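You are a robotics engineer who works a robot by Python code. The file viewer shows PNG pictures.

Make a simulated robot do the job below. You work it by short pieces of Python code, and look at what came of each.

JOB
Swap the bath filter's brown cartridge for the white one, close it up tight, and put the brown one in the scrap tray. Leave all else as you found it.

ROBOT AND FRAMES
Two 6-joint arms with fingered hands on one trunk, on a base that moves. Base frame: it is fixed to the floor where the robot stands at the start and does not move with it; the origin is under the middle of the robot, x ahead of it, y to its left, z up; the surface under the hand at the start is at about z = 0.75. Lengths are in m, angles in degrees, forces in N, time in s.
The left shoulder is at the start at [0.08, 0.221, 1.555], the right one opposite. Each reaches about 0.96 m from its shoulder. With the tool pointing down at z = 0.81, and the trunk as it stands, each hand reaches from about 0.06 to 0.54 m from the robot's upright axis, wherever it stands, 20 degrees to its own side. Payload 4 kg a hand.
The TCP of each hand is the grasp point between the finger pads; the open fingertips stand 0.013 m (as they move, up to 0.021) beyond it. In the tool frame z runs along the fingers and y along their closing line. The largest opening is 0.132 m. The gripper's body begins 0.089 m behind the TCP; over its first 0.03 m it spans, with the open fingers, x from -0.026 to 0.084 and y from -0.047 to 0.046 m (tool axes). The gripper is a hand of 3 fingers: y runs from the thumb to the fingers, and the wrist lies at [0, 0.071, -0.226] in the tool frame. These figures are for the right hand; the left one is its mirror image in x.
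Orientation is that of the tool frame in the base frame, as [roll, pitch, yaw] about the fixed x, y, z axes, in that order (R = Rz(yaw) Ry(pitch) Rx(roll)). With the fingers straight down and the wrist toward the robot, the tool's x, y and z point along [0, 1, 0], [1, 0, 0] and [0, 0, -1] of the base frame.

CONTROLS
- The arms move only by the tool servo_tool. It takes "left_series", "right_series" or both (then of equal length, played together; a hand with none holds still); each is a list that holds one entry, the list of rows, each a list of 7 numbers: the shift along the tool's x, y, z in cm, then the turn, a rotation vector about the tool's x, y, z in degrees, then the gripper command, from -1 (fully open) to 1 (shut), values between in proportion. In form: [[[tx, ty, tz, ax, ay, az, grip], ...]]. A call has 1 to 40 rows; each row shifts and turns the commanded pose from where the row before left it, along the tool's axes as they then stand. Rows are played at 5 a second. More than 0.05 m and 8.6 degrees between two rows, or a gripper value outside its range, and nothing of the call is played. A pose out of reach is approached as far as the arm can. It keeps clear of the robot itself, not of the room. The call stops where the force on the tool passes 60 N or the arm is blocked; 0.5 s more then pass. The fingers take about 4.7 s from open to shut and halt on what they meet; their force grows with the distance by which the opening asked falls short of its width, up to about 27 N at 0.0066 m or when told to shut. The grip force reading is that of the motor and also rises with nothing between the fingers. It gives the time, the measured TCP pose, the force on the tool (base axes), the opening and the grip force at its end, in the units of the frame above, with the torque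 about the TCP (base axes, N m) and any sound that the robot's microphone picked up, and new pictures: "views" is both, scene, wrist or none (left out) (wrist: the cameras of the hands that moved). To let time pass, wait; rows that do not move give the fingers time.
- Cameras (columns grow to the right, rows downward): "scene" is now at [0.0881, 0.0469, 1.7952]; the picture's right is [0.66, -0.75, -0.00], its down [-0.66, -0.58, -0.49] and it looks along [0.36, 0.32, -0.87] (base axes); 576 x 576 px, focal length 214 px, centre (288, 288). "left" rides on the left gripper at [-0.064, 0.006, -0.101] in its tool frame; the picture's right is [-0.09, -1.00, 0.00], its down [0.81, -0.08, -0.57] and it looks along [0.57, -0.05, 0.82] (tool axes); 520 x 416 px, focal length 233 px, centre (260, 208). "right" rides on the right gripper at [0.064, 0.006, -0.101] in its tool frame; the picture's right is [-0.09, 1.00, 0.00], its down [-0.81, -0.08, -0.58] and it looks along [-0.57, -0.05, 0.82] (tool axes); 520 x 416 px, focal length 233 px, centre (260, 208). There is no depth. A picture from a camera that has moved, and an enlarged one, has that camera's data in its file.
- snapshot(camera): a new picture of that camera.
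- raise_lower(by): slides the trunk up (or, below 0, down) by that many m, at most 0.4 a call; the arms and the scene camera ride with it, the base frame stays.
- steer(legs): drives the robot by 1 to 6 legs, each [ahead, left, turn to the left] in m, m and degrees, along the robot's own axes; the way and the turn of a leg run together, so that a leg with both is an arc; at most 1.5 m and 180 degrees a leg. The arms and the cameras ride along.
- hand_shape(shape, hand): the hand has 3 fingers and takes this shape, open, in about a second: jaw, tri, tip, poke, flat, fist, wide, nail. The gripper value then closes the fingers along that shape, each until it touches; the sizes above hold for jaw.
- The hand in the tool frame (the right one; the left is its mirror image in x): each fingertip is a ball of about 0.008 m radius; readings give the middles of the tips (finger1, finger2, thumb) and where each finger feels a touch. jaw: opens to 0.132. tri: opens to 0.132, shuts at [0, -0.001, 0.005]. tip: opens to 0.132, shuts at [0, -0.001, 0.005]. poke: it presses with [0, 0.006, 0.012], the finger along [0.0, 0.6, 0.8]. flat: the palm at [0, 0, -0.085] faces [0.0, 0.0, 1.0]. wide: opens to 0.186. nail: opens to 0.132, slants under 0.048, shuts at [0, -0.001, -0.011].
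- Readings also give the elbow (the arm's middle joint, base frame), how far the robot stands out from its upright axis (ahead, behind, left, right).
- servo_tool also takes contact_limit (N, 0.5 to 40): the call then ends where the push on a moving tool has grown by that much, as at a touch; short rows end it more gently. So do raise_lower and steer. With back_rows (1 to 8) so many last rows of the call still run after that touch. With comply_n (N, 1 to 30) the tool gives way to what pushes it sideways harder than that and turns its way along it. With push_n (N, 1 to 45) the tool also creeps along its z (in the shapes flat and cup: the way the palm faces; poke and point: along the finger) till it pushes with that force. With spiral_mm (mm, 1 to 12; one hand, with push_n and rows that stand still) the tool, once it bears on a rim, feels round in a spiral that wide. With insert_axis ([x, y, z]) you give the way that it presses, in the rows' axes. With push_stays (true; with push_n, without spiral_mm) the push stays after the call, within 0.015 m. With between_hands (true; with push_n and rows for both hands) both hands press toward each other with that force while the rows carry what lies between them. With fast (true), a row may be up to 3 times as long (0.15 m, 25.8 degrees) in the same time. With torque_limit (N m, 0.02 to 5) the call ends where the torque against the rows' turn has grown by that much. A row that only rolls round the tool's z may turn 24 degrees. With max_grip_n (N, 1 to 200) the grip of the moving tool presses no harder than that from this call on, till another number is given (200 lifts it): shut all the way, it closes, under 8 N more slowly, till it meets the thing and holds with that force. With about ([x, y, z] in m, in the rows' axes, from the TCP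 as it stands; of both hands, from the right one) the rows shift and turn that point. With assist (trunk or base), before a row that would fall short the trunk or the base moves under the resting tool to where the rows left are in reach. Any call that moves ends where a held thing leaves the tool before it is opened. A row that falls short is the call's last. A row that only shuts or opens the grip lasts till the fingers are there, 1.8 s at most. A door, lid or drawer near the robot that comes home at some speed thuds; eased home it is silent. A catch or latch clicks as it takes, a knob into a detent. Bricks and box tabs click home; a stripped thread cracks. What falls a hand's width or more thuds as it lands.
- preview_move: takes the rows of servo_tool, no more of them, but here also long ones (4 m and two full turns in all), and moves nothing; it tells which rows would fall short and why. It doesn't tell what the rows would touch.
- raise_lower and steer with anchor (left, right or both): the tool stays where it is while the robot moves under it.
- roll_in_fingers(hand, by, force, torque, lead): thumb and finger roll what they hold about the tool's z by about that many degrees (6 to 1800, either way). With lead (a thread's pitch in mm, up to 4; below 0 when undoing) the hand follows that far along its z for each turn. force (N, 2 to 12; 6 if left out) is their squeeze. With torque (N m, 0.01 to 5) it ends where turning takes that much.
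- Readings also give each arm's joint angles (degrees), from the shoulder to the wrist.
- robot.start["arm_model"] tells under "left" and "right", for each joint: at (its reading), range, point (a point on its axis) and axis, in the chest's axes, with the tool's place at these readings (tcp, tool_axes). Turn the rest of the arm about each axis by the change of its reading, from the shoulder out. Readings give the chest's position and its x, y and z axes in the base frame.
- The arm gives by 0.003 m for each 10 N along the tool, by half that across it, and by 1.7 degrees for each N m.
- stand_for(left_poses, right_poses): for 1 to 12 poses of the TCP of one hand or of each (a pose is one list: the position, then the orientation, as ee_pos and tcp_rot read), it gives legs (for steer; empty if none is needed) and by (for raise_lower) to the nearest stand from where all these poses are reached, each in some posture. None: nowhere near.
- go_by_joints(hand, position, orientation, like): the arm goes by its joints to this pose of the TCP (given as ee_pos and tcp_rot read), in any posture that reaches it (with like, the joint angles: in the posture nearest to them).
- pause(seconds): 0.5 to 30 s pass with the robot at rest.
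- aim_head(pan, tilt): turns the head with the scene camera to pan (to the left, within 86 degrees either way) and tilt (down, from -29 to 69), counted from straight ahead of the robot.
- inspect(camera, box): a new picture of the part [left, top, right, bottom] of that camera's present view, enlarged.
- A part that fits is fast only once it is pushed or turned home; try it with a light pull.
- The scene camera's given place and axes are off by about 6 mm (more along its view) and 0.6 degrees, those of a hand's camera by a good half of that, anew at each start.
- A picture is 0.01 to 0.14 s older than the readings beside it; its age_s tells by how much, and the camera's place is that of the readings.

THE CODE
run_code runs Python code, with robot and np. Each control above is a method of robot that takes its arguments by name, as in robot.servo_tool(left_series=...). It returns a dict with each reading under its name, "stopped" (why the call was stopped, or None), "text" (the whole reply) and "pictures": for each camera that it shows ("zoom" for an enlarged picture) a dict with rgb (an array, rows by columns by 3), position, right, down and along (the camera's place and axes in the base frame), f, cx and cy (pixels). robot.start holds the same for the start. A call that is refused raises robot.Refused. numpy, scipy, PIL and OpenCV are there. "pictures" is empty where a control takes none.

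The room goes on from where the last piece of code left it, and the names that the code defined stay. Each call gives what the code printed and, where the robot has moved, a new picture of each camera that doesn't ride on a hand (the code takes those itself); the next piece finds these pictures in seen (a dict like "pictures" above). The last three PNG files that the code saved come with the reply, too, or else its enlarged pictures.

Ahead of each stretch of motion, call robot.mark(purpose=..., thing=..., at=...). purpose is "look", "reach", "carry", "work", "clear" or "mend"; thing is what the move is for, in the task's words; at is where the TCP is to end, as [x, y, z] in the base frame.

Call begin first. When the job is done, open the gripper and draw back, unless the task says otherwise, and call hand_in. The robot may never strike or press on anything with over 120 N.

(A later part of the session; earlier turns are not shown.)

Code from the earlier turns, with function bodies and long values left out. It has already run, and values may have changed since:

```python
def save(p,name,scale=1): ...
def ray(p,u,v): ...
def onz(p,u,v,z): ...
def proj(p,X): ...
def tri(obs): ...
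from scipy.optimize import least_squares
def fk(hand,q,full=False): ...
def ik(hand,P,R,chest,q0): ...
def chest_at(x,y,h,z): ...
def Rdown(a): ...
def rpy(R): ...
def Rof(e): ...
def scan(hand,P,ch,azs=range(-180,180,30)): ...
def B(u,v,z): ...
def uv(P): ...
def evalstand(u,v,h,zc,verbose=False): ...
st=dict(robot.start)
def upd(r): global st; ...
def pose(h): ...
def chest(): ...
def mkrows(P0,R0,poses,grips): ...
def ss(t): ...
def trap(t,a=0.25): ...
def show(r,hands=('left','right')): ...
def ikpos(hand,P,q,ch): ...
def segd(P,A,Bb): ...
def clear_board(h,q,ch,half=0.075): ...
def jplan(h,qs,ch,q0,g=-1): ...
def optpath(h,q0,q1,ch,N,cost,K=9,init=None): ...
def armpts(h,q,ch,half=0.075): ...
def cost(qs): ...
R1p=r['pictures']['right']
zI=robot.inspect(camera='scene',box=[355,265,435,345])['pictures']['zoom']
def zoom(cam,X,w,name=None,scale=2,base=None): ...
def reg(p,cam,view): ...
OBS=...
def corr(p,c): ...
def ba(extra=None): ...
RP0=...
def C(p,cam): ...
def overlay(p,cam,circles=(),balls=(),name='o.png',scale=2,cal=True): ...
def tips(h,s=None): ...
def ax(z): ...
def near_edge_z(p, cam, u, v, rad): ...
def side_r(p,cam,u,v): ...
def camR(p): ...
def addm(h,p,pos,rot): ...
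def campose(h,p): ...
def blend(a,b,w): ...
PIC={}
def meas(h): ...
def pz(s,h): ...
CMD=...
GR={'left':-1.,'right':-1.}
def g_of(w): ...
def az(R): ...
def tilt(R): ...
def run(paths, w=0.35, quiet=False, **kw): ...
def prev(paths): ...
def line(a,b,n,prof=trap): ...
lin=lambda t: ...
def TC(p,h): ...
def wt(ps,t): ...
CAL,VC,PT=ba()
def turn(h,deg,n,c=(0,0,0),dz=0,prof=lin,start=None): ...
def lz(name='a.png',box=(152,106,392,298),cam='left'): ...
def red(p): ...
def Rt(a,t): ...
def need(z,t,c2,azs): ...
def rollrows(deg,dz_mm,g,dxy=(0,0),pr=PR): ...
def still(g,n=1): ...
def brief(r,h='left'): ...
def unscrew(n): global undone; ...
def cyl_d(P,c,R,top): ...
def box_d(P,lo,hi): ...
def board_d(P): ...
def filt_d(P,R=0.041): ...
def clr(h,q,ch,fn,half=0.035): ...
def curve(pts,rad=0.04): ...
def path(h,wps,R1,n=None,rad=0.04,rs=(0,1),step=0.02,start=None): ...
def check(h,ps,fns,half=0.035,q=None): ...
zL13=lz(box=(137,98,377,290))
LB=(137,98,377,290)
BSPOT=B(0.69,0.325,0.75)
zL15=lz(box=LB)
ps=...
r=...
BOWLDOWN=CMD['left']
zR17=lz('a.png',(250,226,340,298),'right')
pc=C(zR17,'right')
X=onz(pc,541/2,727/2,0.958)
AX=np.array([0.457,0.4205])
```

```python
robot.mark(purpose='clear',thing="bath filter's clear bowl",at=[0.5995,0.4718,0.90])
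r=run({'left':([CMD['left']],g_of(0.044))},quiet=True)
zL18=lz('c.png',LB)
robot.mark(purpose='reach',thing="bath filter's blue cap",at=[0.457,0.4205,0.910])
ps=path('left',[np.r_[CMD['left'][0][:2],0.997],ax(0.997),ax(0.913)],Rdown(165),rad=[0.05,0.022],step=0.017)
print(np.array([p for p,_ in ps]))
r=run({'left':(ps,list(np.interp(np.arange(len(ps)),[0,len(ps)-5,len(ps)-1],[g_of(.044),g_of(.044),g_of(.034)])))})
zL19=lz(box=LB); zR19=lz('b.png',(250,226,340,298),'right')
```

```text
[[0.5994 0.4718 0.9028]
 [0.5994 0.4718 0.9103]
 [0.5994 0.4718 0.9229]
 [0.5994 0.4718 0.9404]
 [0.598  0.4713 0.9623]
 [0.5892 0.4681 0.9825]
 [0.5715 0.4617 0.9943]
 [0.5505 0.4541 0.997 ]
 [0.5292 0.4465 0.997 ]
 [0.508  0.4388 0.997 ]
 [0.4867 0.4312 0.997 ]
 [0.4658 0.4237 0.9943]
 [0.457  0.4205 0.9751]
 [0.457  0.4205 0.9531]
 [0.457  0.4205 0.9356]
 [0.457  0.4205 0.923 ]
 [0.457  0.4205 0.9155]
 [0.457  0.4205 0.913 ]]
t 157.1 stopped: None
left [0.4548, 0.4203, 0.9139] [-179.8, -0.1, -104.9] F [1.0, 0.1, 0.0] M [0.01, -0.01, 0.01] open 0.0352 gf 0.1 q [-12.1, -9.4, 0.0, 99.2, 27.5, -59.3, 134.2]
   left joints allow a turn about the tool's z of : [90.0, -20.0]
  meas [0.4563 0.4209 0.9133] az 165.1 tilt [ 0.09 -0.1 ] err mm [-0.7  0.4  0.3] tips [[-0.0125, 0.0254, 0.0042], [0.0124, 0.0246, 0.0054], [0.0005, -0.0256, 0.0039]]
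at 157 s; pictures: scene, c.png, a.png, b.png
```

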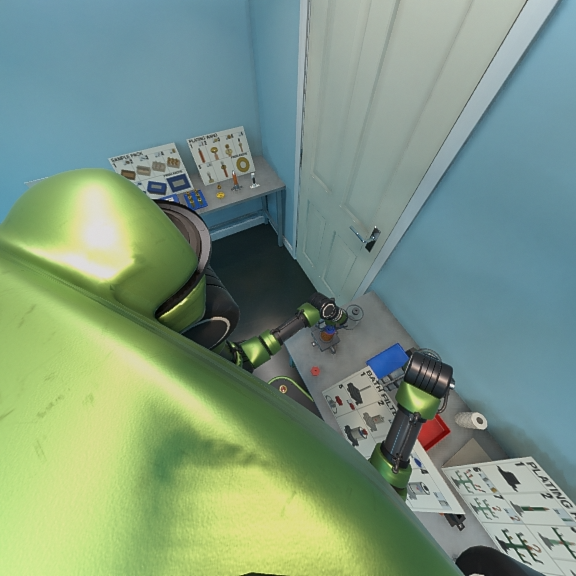

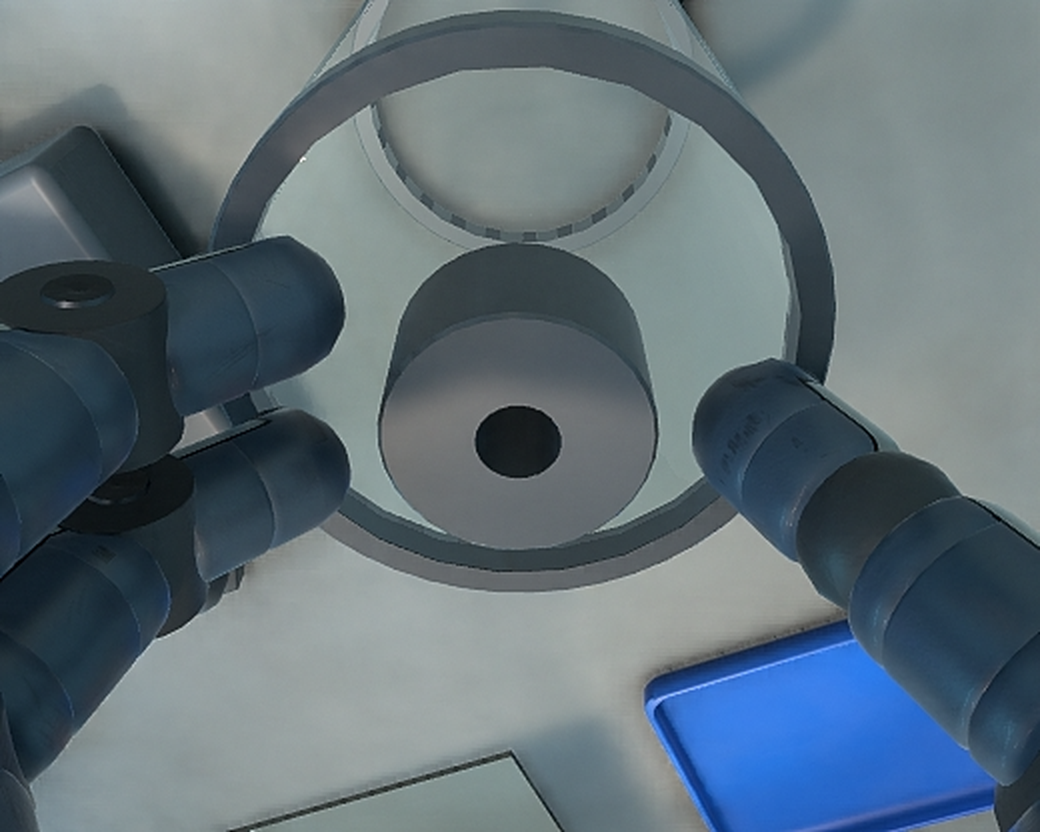

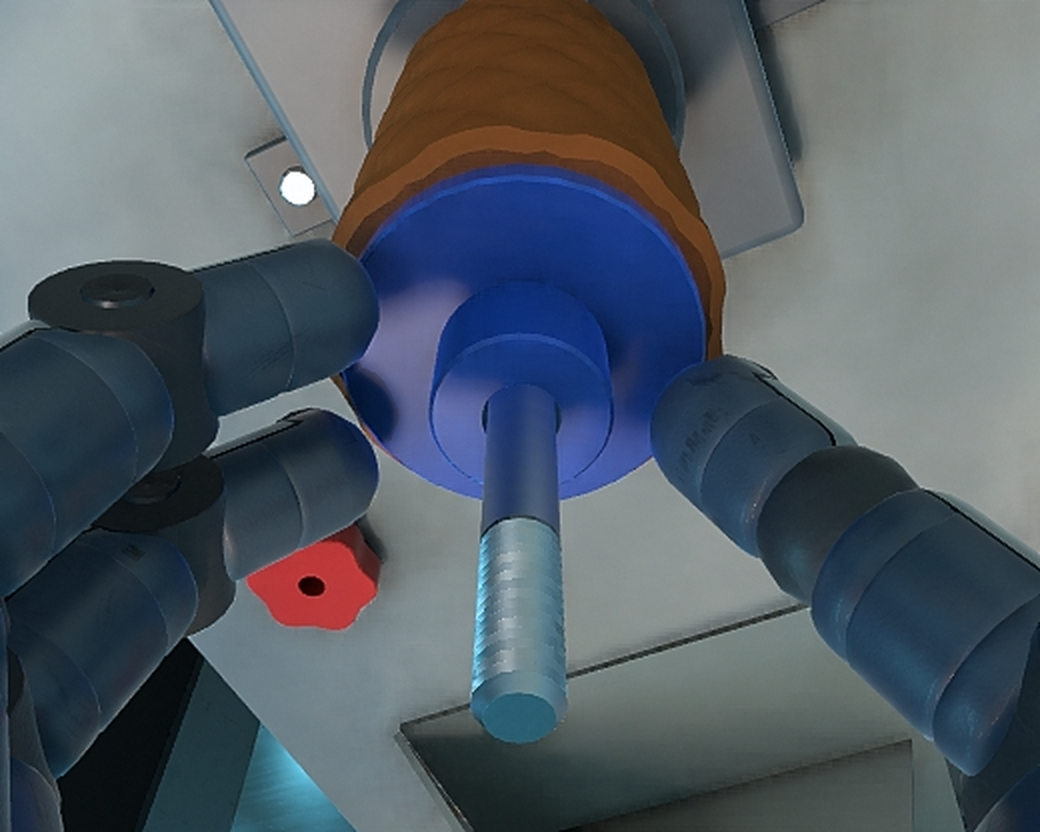

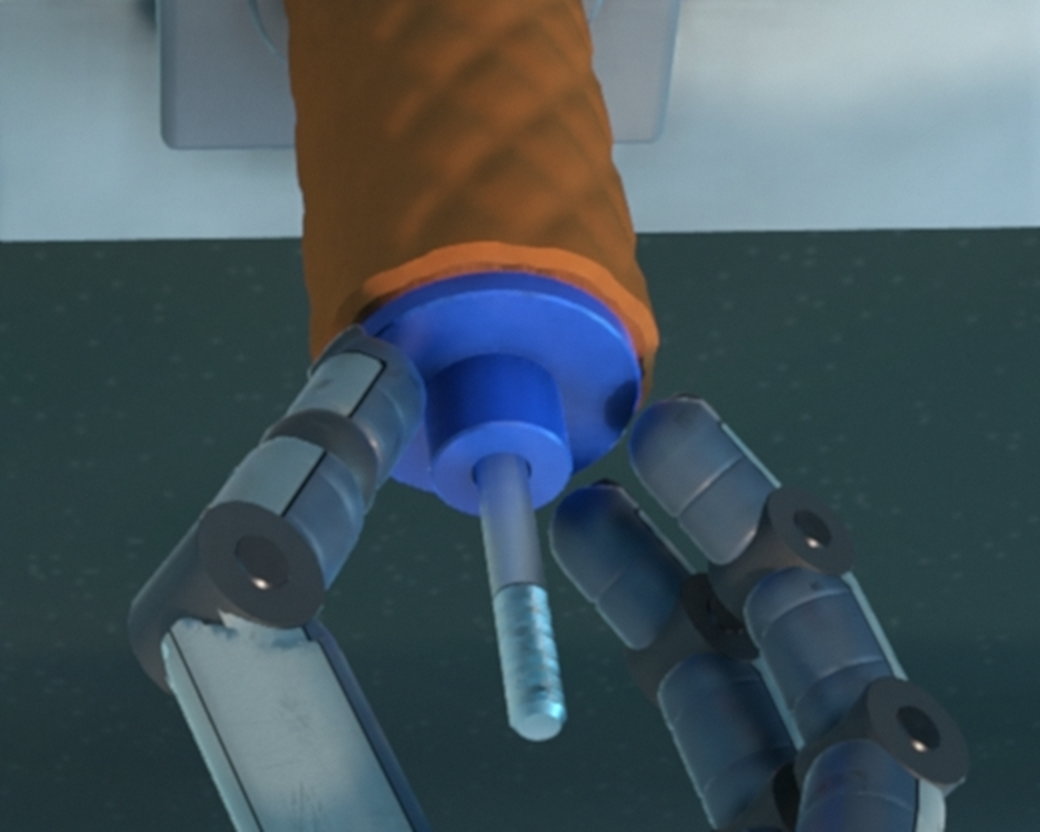

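```python
def axisfit(p,h,obs):
    pc=TC(p,h)
    s=least_squares(lambda x: np.concatenate([proj(pc,x+[0,0,dz])-[u/2,v/2] for u,v,dz in obs]),[0,0,0.]); return s.x,s.fun
print(axisfit(zL19,'left',[(521,417,0),(520,718,-0.047)]))
print(axisfit(zL13,'left',[(523,421,0),(522,512,-0.0185)]))
P,R=CMD['left']; print(P,onz(TC(zL19,'left'),521/2,417/2,P[2]-0.911),onz(TC(zL19,'left'),520/2,718/2,P[2]-0.958))
print('bowl hole in hand',onz(TC(zL15,'left'),503/2,442/2,-0.004))
off=np.r_[X[:2]-AX,0]
overlay(zR19,'right',balls=[(wt(CMD['left'],t)+off,.008) for t in st['left_fingertips']],circles=[(ax(0.958)+off,.003),(ax(0.911)+off,.011)],name='a.png')
cp=campose('left',zL19); overlay(zL19,'left',balls=[(wt(cp,t),.008) for t in st['left_fingertips']],name='b.png')
```

```text
(array([ 0.0002, -0.0004,  0.0017]), array([ 0.3391,  0.0024, -0.2315, -0.0016]))
(array([ 0.0018, -0.0006,  0.0034]), array([-0.1341, -0.0007,  0.1177,  0.0006]))
[0.4567 0.4206 0.9131] [ 0.0004 -0.0003  0.0021] [ 0.0006 -0.0004 -0.0449]
bowl hole in hand [ 0.0002  0.0018 -0.004 ]
at 157 s; pictures: a.png, b.png
```

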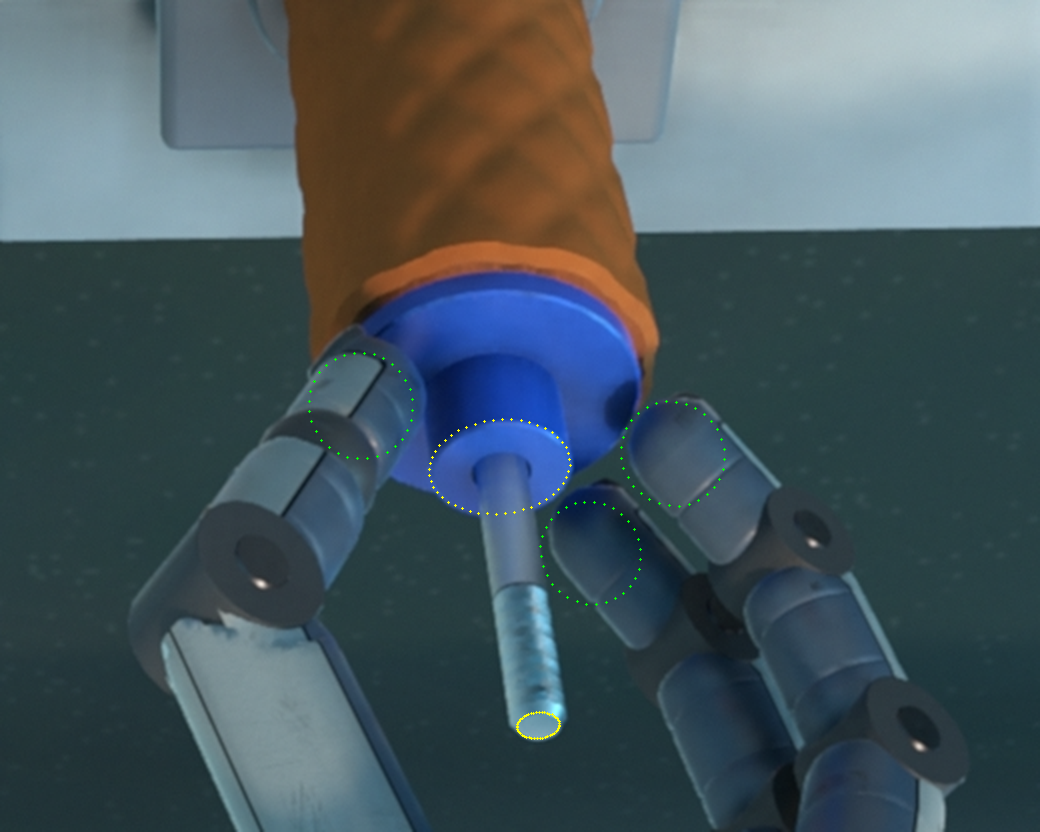

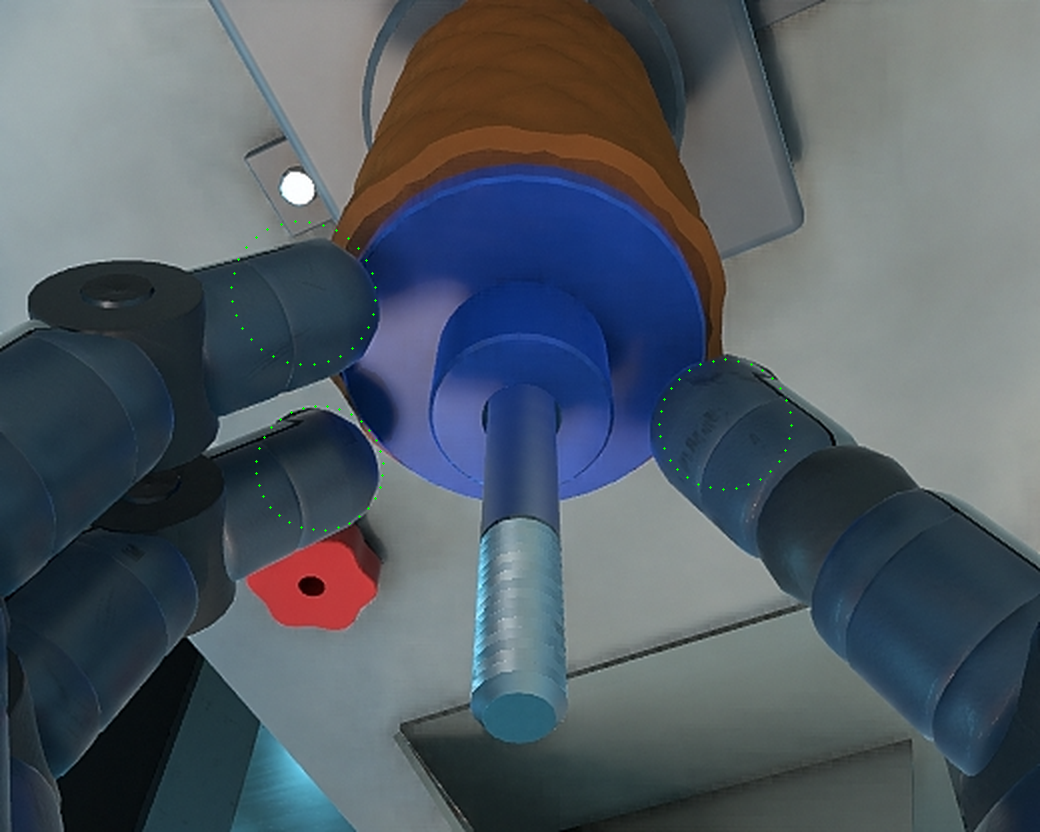

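```python
P,R=CMD['left']; goal=(P+R@[0.0002,-0.0023,0.002],R)
ps=line(CMD['left'],goal,2,lin); ps+=[ps[-1]]*4
r=run({'left':(ps,[g_of(.031),g_of(.028)]+[g_of(0.011)]*4)},max_grip_n=11)
zL20=lz(box=LB); RB3=(250,240,340,312); zR20=lz('b.png',RB3,'right')
```

```text
t 159.5 stopped: None
left [0.4586, 0.4196, 0.9114] [-179.8, -0.1, -105.0] F [0.3, -1.3, 1.9] M [-0.01, 0.03, -0.01] open 0.0169 gf 9.5 q [-12.4, -9.0, 0.0, 98.6, 27.3, -58.9, 134.4]
   left_mean force : [0.11, 0.07, 1.37]
   left_touch : [[-0.0078, 0.0117, 0.0057], [0.0073, 0.0099, 0.0043], [-0.0014, -0.0085, 0.0023]]
   right_mean force : [-0.02, 0.25, 0.07]
   left joints allow a turn about the tool's z of : [90.0, -20.0]
  meas [0.4589 0.42   0.9109] az 165.0 tilt [ 0.11 -0.09] err mm [-0.   0.2 -0.2] tips [[-0.0118, 0.0158, 0.0049], [0.0127, 0.0142, 0.0035], [-0.0012, -0.014, 0.0035]]
at 160 s; pictures: scene, a.png, b.png
```

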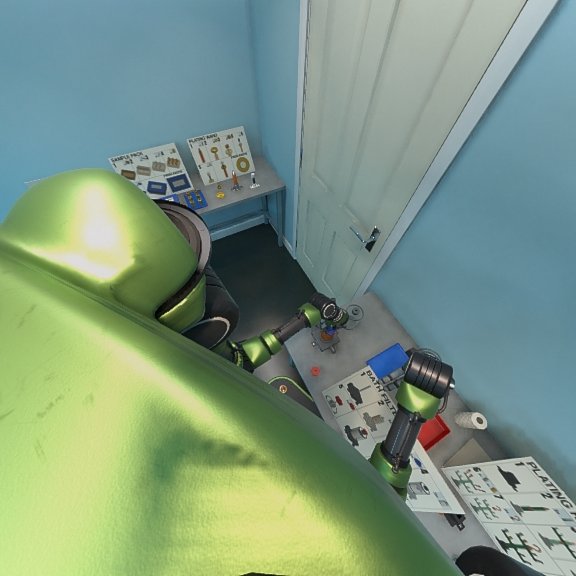

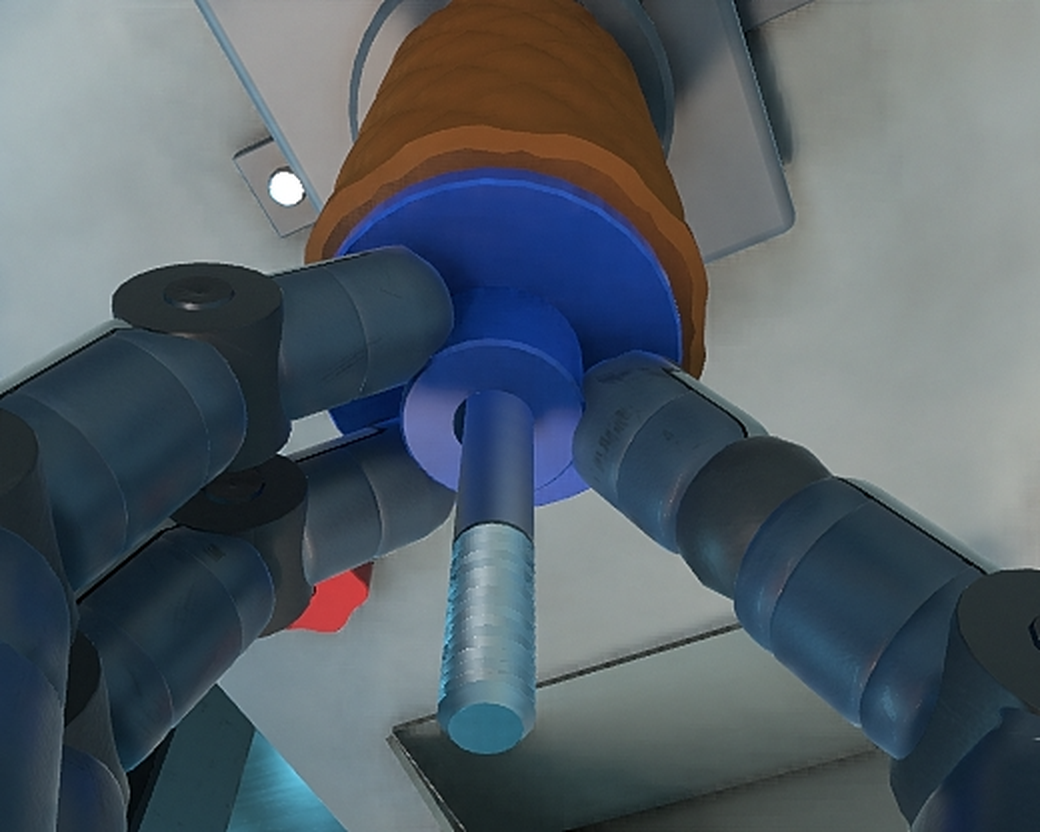

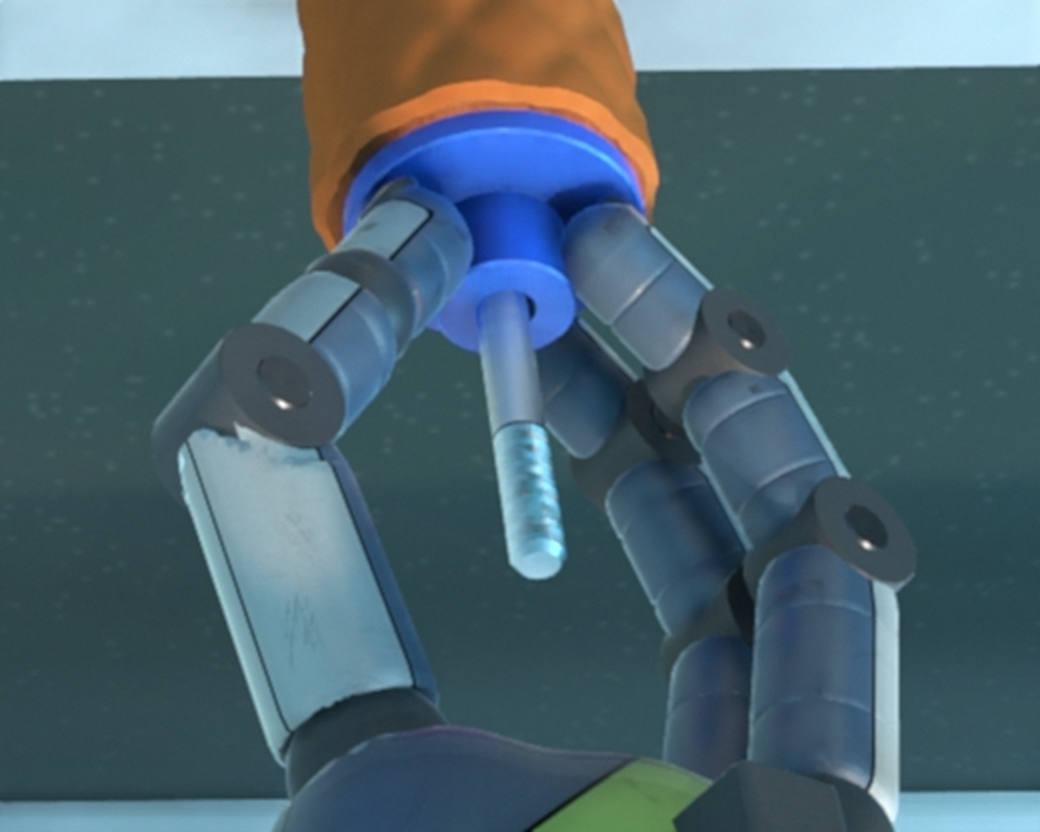

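```python
CAPG=CMD['left']
robot.mark(purpose='carry',thing="bath filter's blue cap",at=[0.459,0.42,0.995])
P,R=CMD['left']; P=P+R@[0,-0.0005,0]
r=run({'left':([(P+[0,0,dz],R) for dz in np.arange(1,18)*0.005],GR['left'])},contact_limit=6)
CAPUP=CMD['left']
zL21=lz(box=LB); zR21=lz('b.png',(250,255,350,335),'right'); L21=PIC['left']; save(L21,'c.png',2)
```

```text
t 163.4 stopped: None
left [0.4582, 0.4209, 0.9956] [-179.8, -0.1, -104.9] F [0.0, 0.0, -0.1] M [0.02, 0.01, -0.01] open 0.018 gf 7.9 q [-12.3, -9.0, 0.0, 112.7, 24.6, -71.6, 141.1]
   left_touch : [[-0.007, 0.0117, 0.0048], [0.0067, 0.0102, 0.0041], [-0.0007, -0.008, 0.0034]]
   left joints allow a turn about the tool's z of : [70.0, -20.0]
  meas [0.459  0.4209 0.9955] az 165.1 tilt [ 0.12 -0.07] err mm [-0.3  1.1 -0.5] tips [[-0.0118, 0.0158, 0.0049], [0.0127, 0.0142, 0.0035], [-0.0012, -0.014, 0.0035]]
at 163 s; pictures: scene, a.png, b.png, c.png
```

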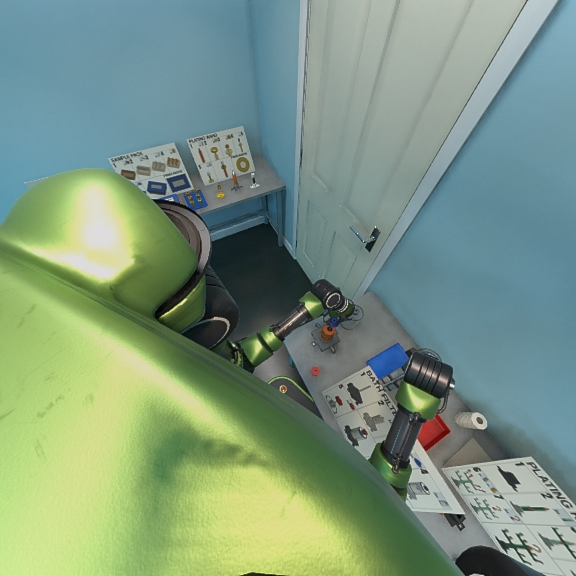

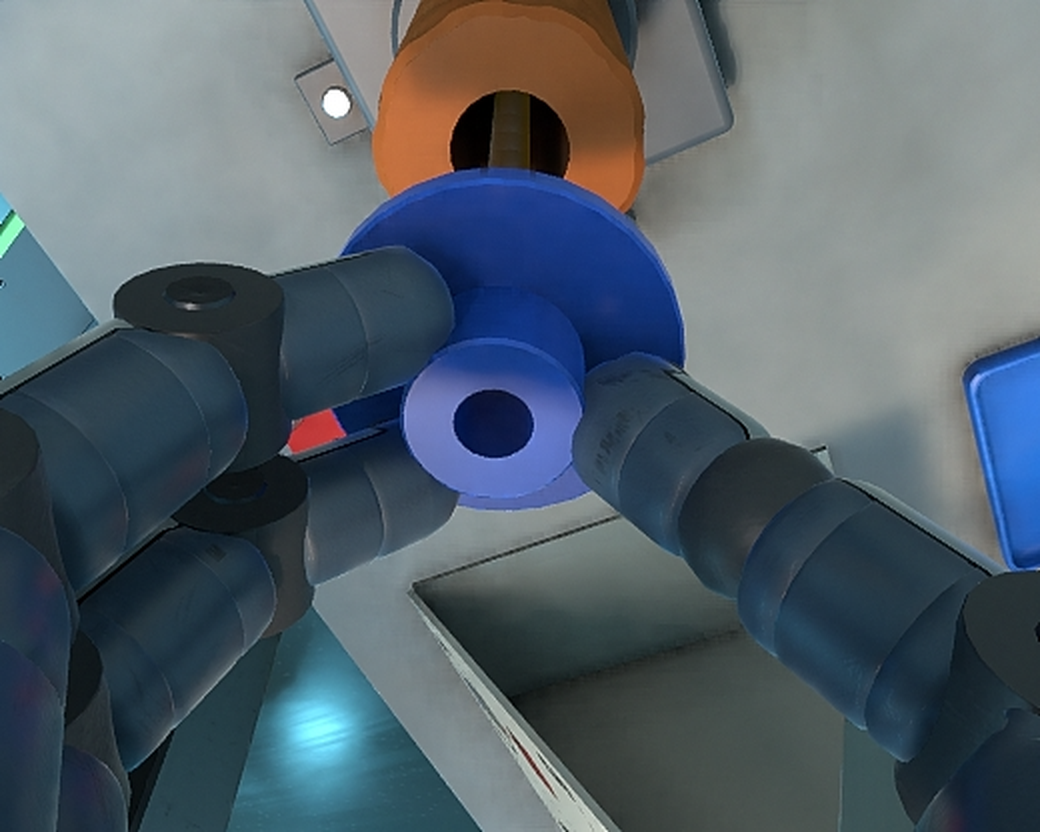

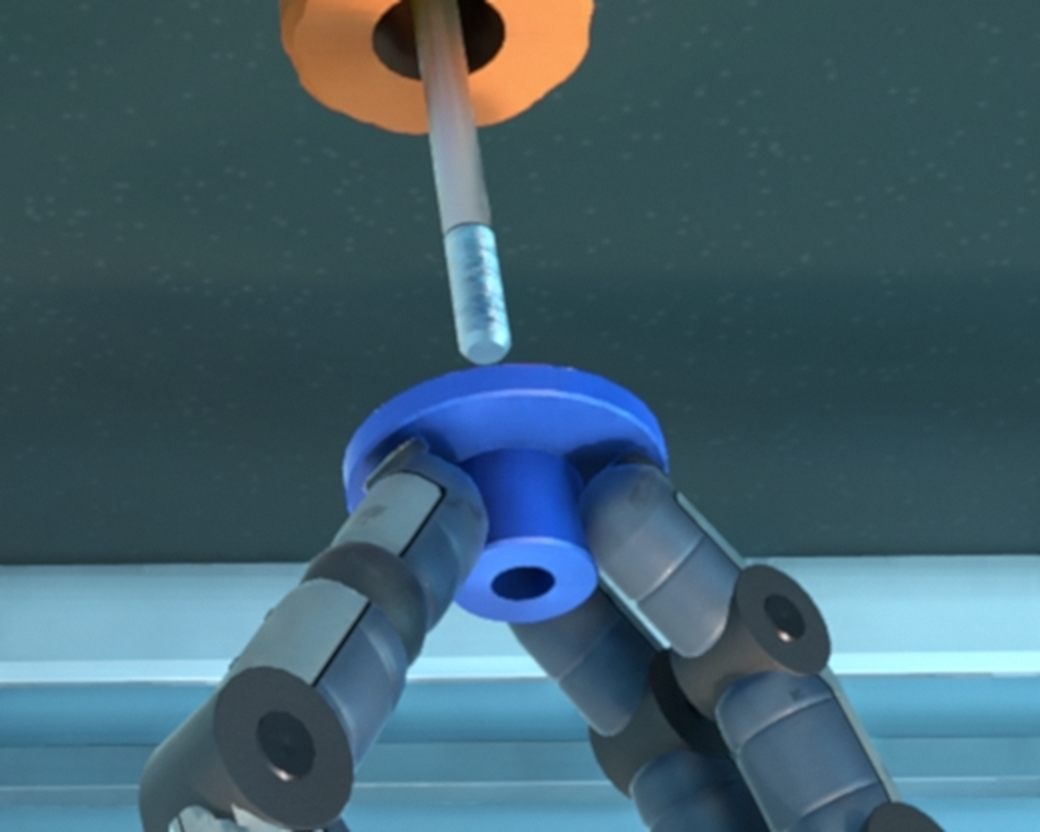

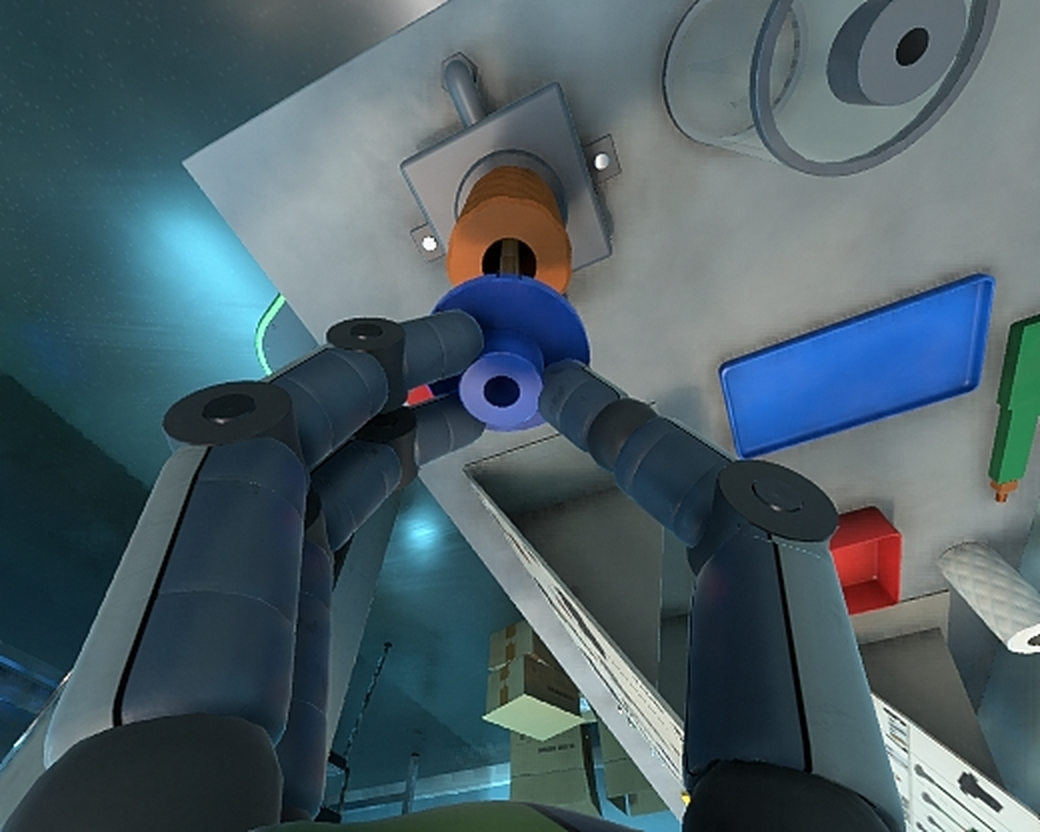

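```python
CMD['right']=blend(CMD['right'],meas('right'),0.35)
def bowl_d(P): return min(cyl_d(P,BOWLDOWN[0],0.041,0.887),cyl_d(P,BOWLDOWN[0],0.016,0.906))
LPARK=B(0.53,0.51,1.0)
pr_=path('right',[ax(1.06),ax(0.882)],Rdown(218),rad=[0.07],rs=(0,0.6),step=0.019); n=len(pr_)
pl_=path('left',[LPARK],CMD['left'][1],n=12); pl_+=[pl_[-1]]*(n-12)
qr_=check('right',pr_,[board_d,bowl_d],half=0.05); ql_=check('left',pl_,[bowl_d],half=0.02); ch=chest()
print([round(float(min(np.linalg.norm(p-p2)-r1-r2 for p,r1 in armpts('left',a,ch,.02) for p2,r2 in armpts('right',b,ch,.05))),2) for a,b in zip(ql_,qr_)])
gr_=list(np.interp(np.arange(n),[0,12],[-0.95,g_of(0.08)]))
prev({'left':(pl_,GR['left']),'right':(pr_,gr_)}); print(np.array([p for p,_ in pr_[10:]]))
```

```text
min (ik, obstacles.., other arm) [-0.     0.056  0.041 -0.074] at [21  6 22 14] q end [ -48.    9.    0.   73.  -33.  -56. -123.]
min (ik, obstacles.., other arm) [-0.     0.125  0.163] at [10  2  0] q end [ 18.   4.   0. 100.  37. -87. 115.]
[0.16, 0.16, 0.17, 0.17, 0.18, 0.17, 0.17, 0.17, 0.17, 0.16, 0.15, 0.13, 0.1, 0.08, 0.07, 0.07, 0.08, 0.09, 0.1, 0.11, 0.11, 0.11, 0.11]
['every row is in reach', 'left fingertips at the last pose, as now bent (base frame): [[0.389, 0.632, 0.995], [0.385, 0.608, 0.996], [0.415, 0.612, 0.997]]']
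[[0.4865 0.3601 1.0683]
 [0.4761 0.3813 1.0624]
 [0.4669 0.4001 1.05  ]
 [0.4606 0.4132 1.0305]
 [0.4575 0.4194 1.0072]
 [0.457  0.4205 0.9828]
 [0.457  0.4205 0.9584]
 [0.457  0.4205 0.9351]
 [0.457  0.4205 0.916 ]
 [0.457  0.4205 0.9011]
 [0.457  0.4205 0.8905]
 [0.457  0.4205 0.8841]
 [0.457  0.4205 0.882 ]]
at 163 s; pictures: scene
```

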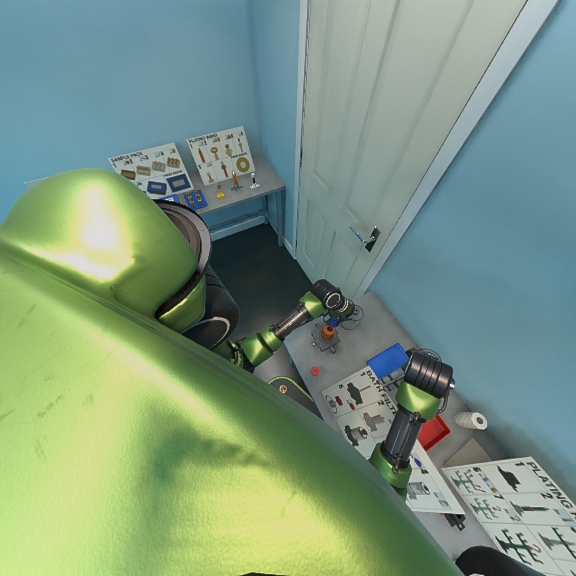

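```python
RPARK=CMD['right']
robot.mark(purpose='reach',thing='brown cartridge',at=[0.457,0.4205,0.882])
r=run({'left':(pl_,GR['left']),'right':(pr_,gr_)})
print(r['chest position'])
RBX=(140,98,380,290); zR22=lz('a.png',(130,98,390,306),'right'); save(PIC['left'],'b.png',2); L22=PIC['left']
zS22=zoom('scene',[0.8,-0.03,0.8],130,'c.png')
```

```text
t 168.9 stopped: None
left [0.402, 0.6165, 1.0003] [-179.8, -0.1, -105.0] F [0.3, 0.3, -0.2] M [0.04, 0.01, 0.02] open 0.018 gf 7.6 q [18.0, 2.8, 0.0, 100.9, 36.8, -87.0, 115.4]
right [0.4568, 0.4202, 0.8812] [179.9, 0.2, -52.0] F [0.7, -0.9, 0.2] M [0.01, -0.01, -0.02] open 0.0816 gf 0.0 q [-47.7, 8.3, 0.0, 74.4, -32.8, -56.6, -123.1]
   left_touch : [[-0.0069, 0.0124, 0.0054], [0.0072, 0.0099, 0.0042], [-0.0007, -0.0082, 0.0038]]
   left joints allow a turn about the tool's z of : [40.0, -50.0]
   right joints allow a turn about the tool's z of : [310.0, -30.0]
  meas [0.4018 0.6161 1.    ] az 165.0 tilt [ 0.14 -0.13] err mm [ 0.1 -0.   0. ] tips [[-0.0118, 0.0158, 0.0049], [0.0127, 0.0142, 0.0035], [-0.0012, -0.014, 0.0035]]
  meas [0.4568 0.4205 0.8816] az -142.0 tilt [-0.13  0.11] err mm [-0.2  0.  -0.4] tips [[0.0117, 0.0478, 0.0068], [-0.0116, 0.0476, 0.0055], [-0.0003, -0.0485, 0.0038]]
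[0.1563, 0.0903, 1.5554]
at 169 s; pictures: scene, a.png, b.png, c.png
```

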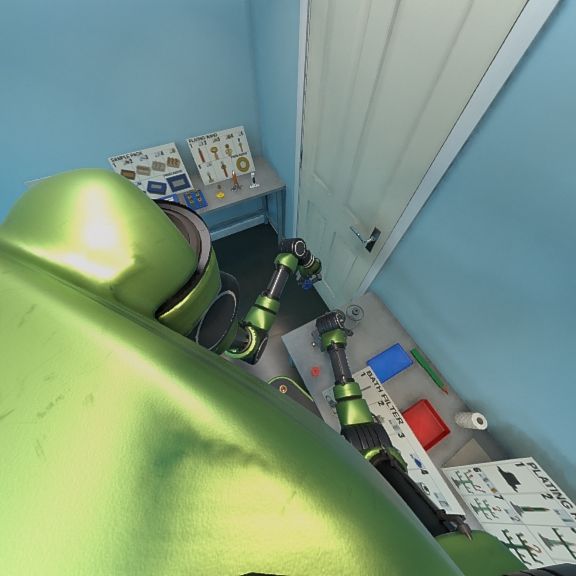

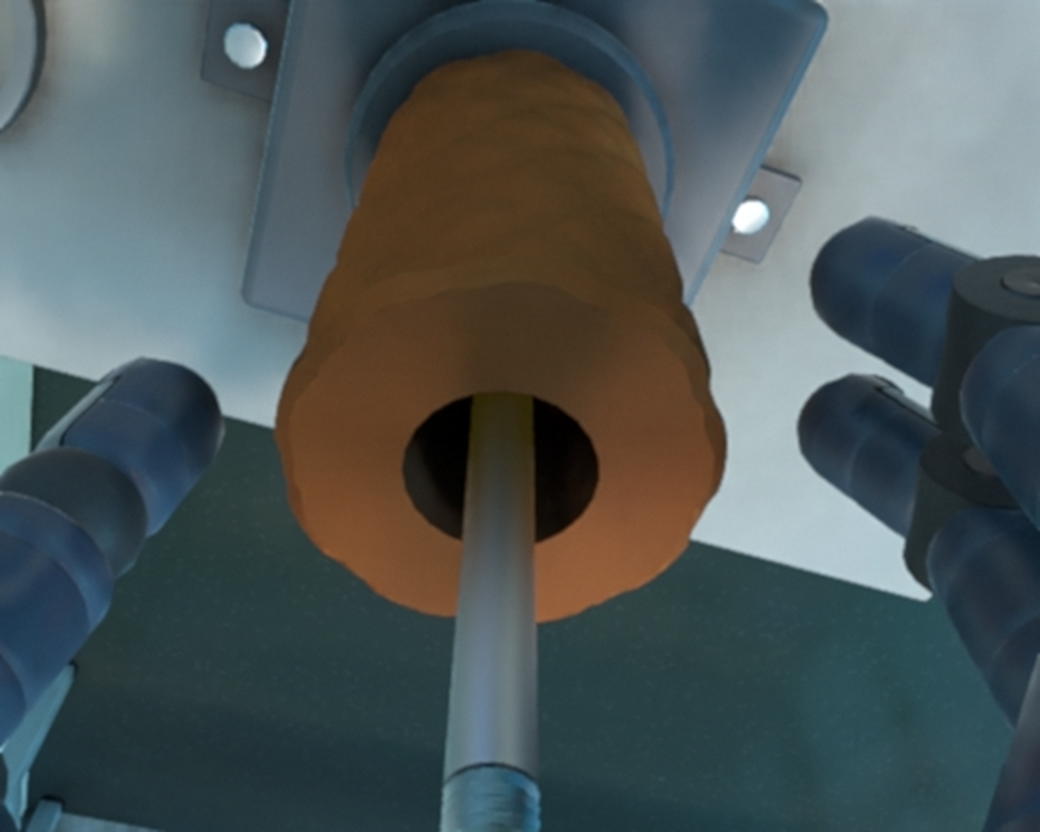

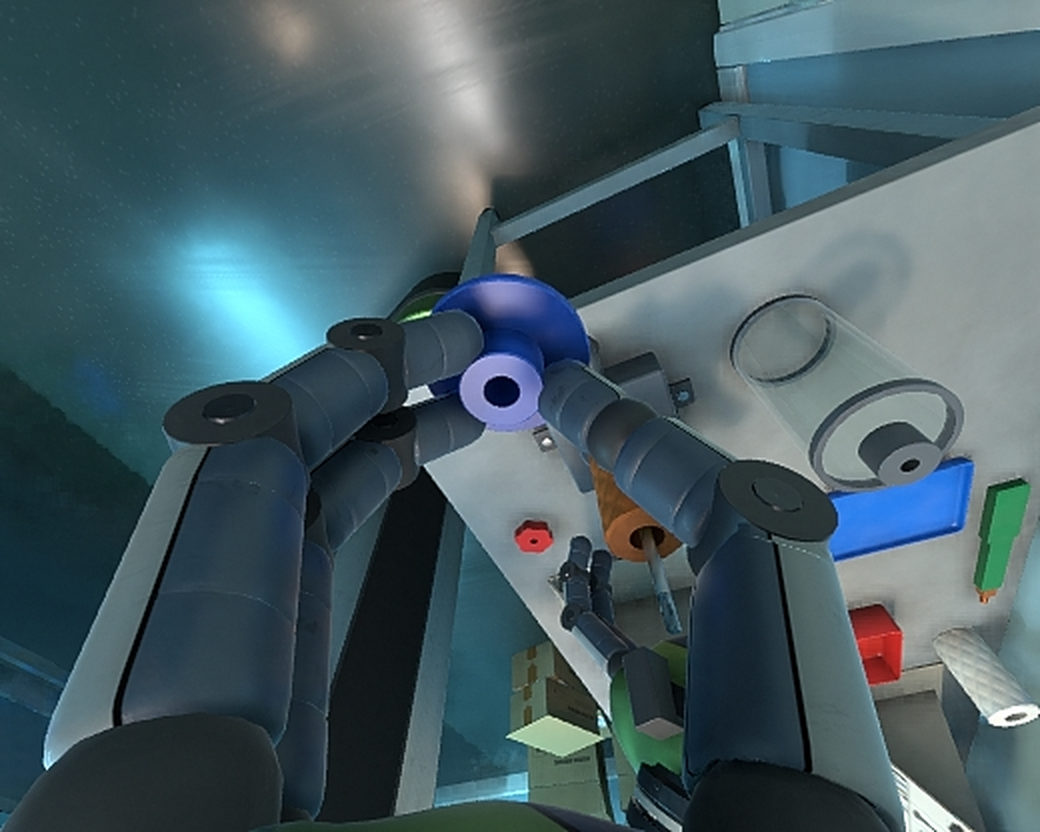

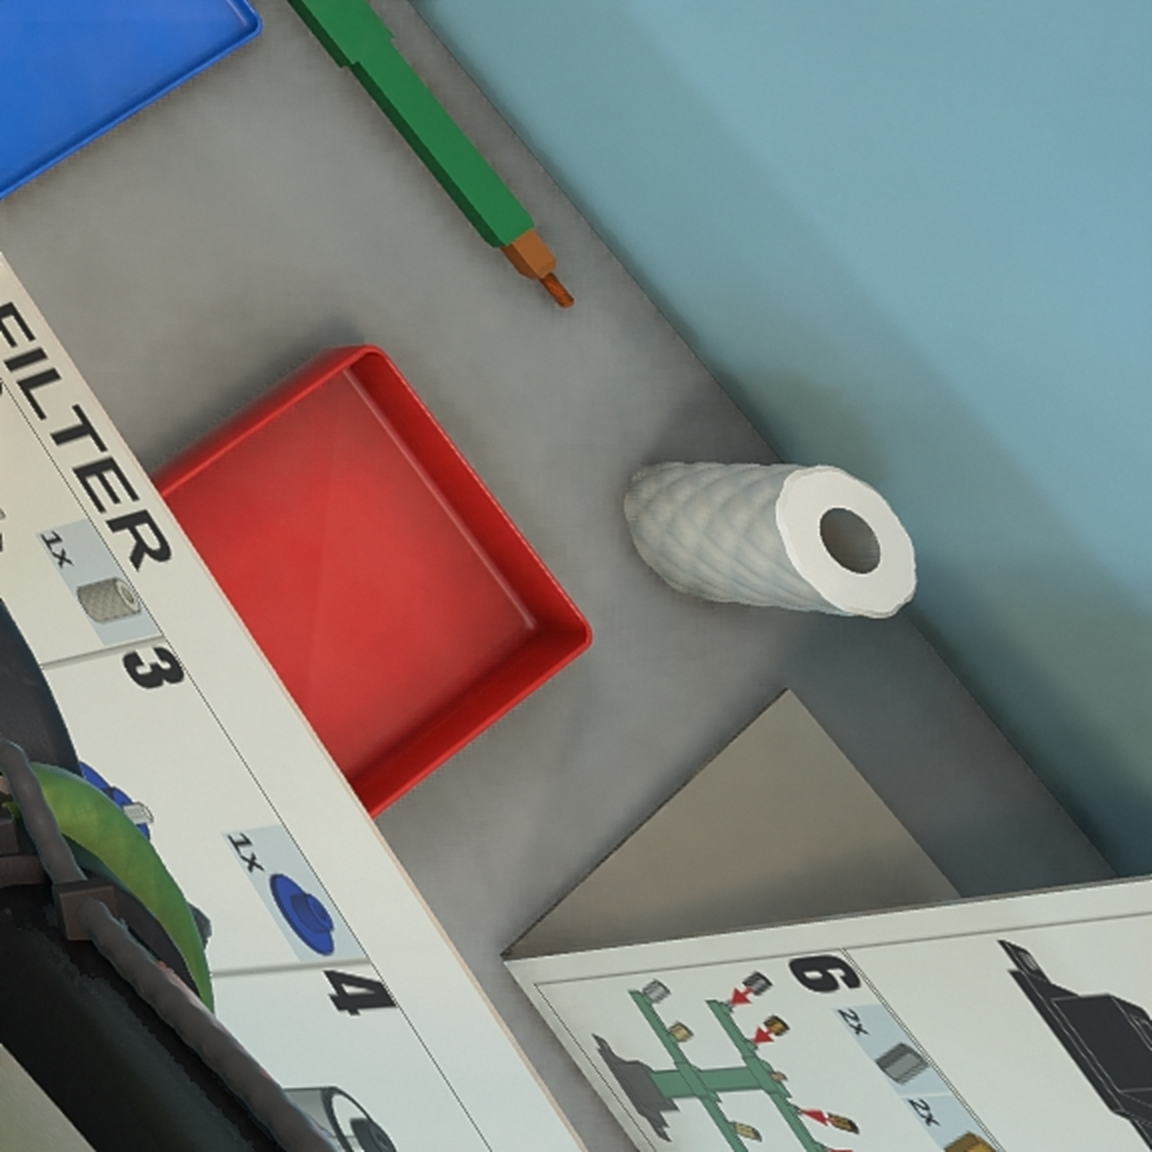

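```python
P,R=CMD['right']; print('cart in tool',onz(TC(zR22,'right'),501/2,468/2,P[2]-0.8905))
reg(zS22,'scene','s22'); reg(L22,'left','l22'); reg(zR22,'right','r22'); reg(zL19,'left','l19'); reg(L21,'left','l21'); reg(zL21,'left','l21')
OBS['white']=[(zI,694,272),(R1p,123,513),(zS22,850,541),(L22,1014,717)]
OBS['boltF']+=[(zR22,750,217),(zL19,297,187),(zL21,336,102),(L22,546,441)]; OBS['boltR']+=[(zR22,245,46),(L21,602,161),(L22,685,396)]
OBS['rod']+=[(zL19,520,718)]; OBS['bFL']+=[(L21,182,161)]
OBS['redFL']=[(zI,199,406),(RP0,883,186),(zS22,374,348),(L22,885,605)]
OBS['redFR']=[(zI,547,546),(zS22,591,637),(L22,901,680)]
OBS['gtip']=[(zI,353,253),(zS22,569,304),(L21,1001,501),(L22,984,604)]
CALold=CAL; CAL,VC,PT=ba()
for c in CAL: print(c,CAL[c][:3]*1000,np.degrees(CAL[c][3:]))
for n in ('rod','boltF','bFL','bBL','white','redFL','redFR','gtip'): print(n,PT[n],uv(PT[n]))
print('cart in tool',onz(TC(zR22,'right'),501/2,468/2,P[2]-0.8905))
zr=PT['redFL'][2]
print('red near',uv(onz(C(RP0,'right'),622/2,268/2,zr)),uv(onz(C(RP0,'right'),662/2,420/2,zr)))
pc=C(zS22,'scene'); print('wall',uv(onz(pc,410/2,0,0.75)),uv(onz(pc,1118/2,878/2,0.75)),'rack board bl',uv(onz(pc,503/2,960/2,0.752)),'foot',uv(onz(pc,789/2,688/2,0.752)),'top',uv(onz(C(zI,'scene'),1136/2,212/2,0.97)),uv(onz(C(zI,'scene'),1136/2,212/2,1.0)))
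```

```text
cart in tool [-0.0015 -0.0013 -0.0086]
  res redFL s1 [1.3 5.4]
  res redFL r0 [-0.  -1.9]
  res redFL l22 [6.1 1.1]
  known l4 [-1.8  1.5]
  known l4 [-1.4  2.3]
  known l4 [7.4 5.2]
  known r4 [-4.8 -0.4]
  known r4 [-0.8  2.3]
  known s4 [-1.1 -2.2]
  known s4 [-1.7 -0.6]
  known s4 [ 2.6 -1.1]
  known r2 [ 1.8 -0. ]
  known r2 [-1.2 -0.2]
  known r2 [0.7 1.6]
  known l2 [ 1.  -3.1]
  known l2 [ 1.8 -2.1]
  known l2 [-0.  -2.6]
scene [  6.1144  -2.389  -10.5265] [0.1637 0.2123 0.0327]
left [ 1.7266  1.3614 -0.1476] [0.1871 0.0814 0.2998]
right [ 1.5158 -2.4469 -2.422 ] [ 0.0371 -0.3221  0.0995]
rod [0.4573 0.4225 0.9586] [0.5406 0.3088 0.9586]
boltF [0.3949 0.4073 0.7566] [0.4764 0.308  0.7566]
bFL [0.2475 0.4835 0.7488] [0.3499 0.4155 0.7488]
bBL [0.8093 0.6192 0.7488] [0.9278 0.4213 0.7488]
white [ 0.9049 -0.0435  0.8495] [ 0.8719 -0.2459  0.8495]
redFL [0.7989 0.0619 0.757 ] [ 0.7924 -0.1194  0.757 ]
redFR [ 0.8124 -0.061   0.7905] [ 0.7778 -0.2422  0.7905]
gtip [0.9032 0.0552 0.7572] [ 0.8925 -0.1494  0.7572]
cart in tool [-0.0013 -0.0013 -0.0086]
red near [ 0.6203 -0.1217  0.757 ] [ 0.6269 -0.2659  0.757 ]
wall [ 0.9349 -0.0055  0.75  ] [ 0.9378 -0.4254  0.75  ] rack board bl [ 0.6725 -0.3232  0.752 ] foot [ 0.8638 -0.3107  0.752 ] top [ 0.8642 -0.3303  0.97  ] [ 0.8365 -0.3178  1.    ]
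at 169 s; pictures: none, as the robot has not moved
```

```python
OBS.pop('redFL')
P,R=CMD['right']; goal=(P+R@[-0.0013,-0.002,0.0],R)
ps=line(CMD['right'],goal,3,lin); ps+=[ps[-1]]*4
r=run({'right':(ps,[g_of(.075),g_of(.07),g_of(.065)]+[g_of(0.04)]*4)},max_grip_n=18)
RBX=(130,98,390,306); zR23=lz('a.png',RBX,'right'); CARTG=CMD['right']
TSPOT=B(0.712,-0.177,0.75)
robot.mark(purpose='carry',thing='brown cartridge',at=[float(TSPOT[0]),float(TSPOT[1]),0.845])
P,R=CMD['right']
r=run({'right':([(P+[0,0,dz],R) for dz in np.arange(1,5)*0.005],GR['right'])},contact_limit=12)
zR24=lz('b.png',RBX,'right')
```

```text
t 171.0 stopped: None
right [0.4587, 0.4223, 0.8817] [179.9, 0.2, -52.0] F [0.1, 0.4, -0.4] M [0.0, 0.01, 0.0] open 0.0486 gf 17.5 q [-47.5, 8.5, 0.0, 74.2, -32.7, -56.5, -123.2]
   left_mean force : [-0.1, 0.1, -0.26]
   left_touch : [[-0.0075, 0.0114, 0.0049], [0.0067, 0.0103, 0.004], [-0.0006, -0.0077, 0.0029]]
   right_mean force : [0.17, 0.26, -0.15]
   right_touch : [[0.0097, 0.0267, 0.005], [-0.0107, 0.0279, 0.0057], [-0.0005, -0.0262, 0.0024]]
   right joints allow a turn about the tool's z of : [310.0, -30.0]
  meas [0.459  0.4223 0.8827] az -142.0 tilt [-0.19  0.06] err mm [ 1.3 -0.4  0.9] tips [[0.0123, 0.0322, 0.0048], [-0.0125, 0.0333, 0.0047], [-0.0001, -0.0315, 0.0025]]
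t 172.3 stopped: None
right [0.4583, 0.4233, 0.902] [179.9, 0.2, -52.1] F [1.4, 0.1, -0.9] M [0.0, -0.01, 0.04] open 0.0486 gf 18.6 q [-47.5, 7.8, 0.0, 78.4, -31.6, -59.5, -125.4]
   left_touch : [[-0.0076, 0.0118, 0.0049], [0.0073, 0.0106, 0.0043], [-0.0015, -0.0077, 0.0032]]
   right_touch : [[0.0094, 0.0265, 0.0054], [-0.0109, 0.0284, 0.0047], [-0.0011, -0.026, 0.0029]]
   right joints allow a turn about the tool's z of : [310.0, -30.0]
  meas [0.4586 0.4228 0.9017] az -142.1 tilt [-0.14  0.02] err mm [ 0.4  0.2 -0.4] tips [[0.0123, 0.0322, 0.0048], [-0.0125, 0.0333, 0.0047], [-0.0001, -0.0315, 0.0025]]
at 172 s; pictures: scene, a.png, b.png
```

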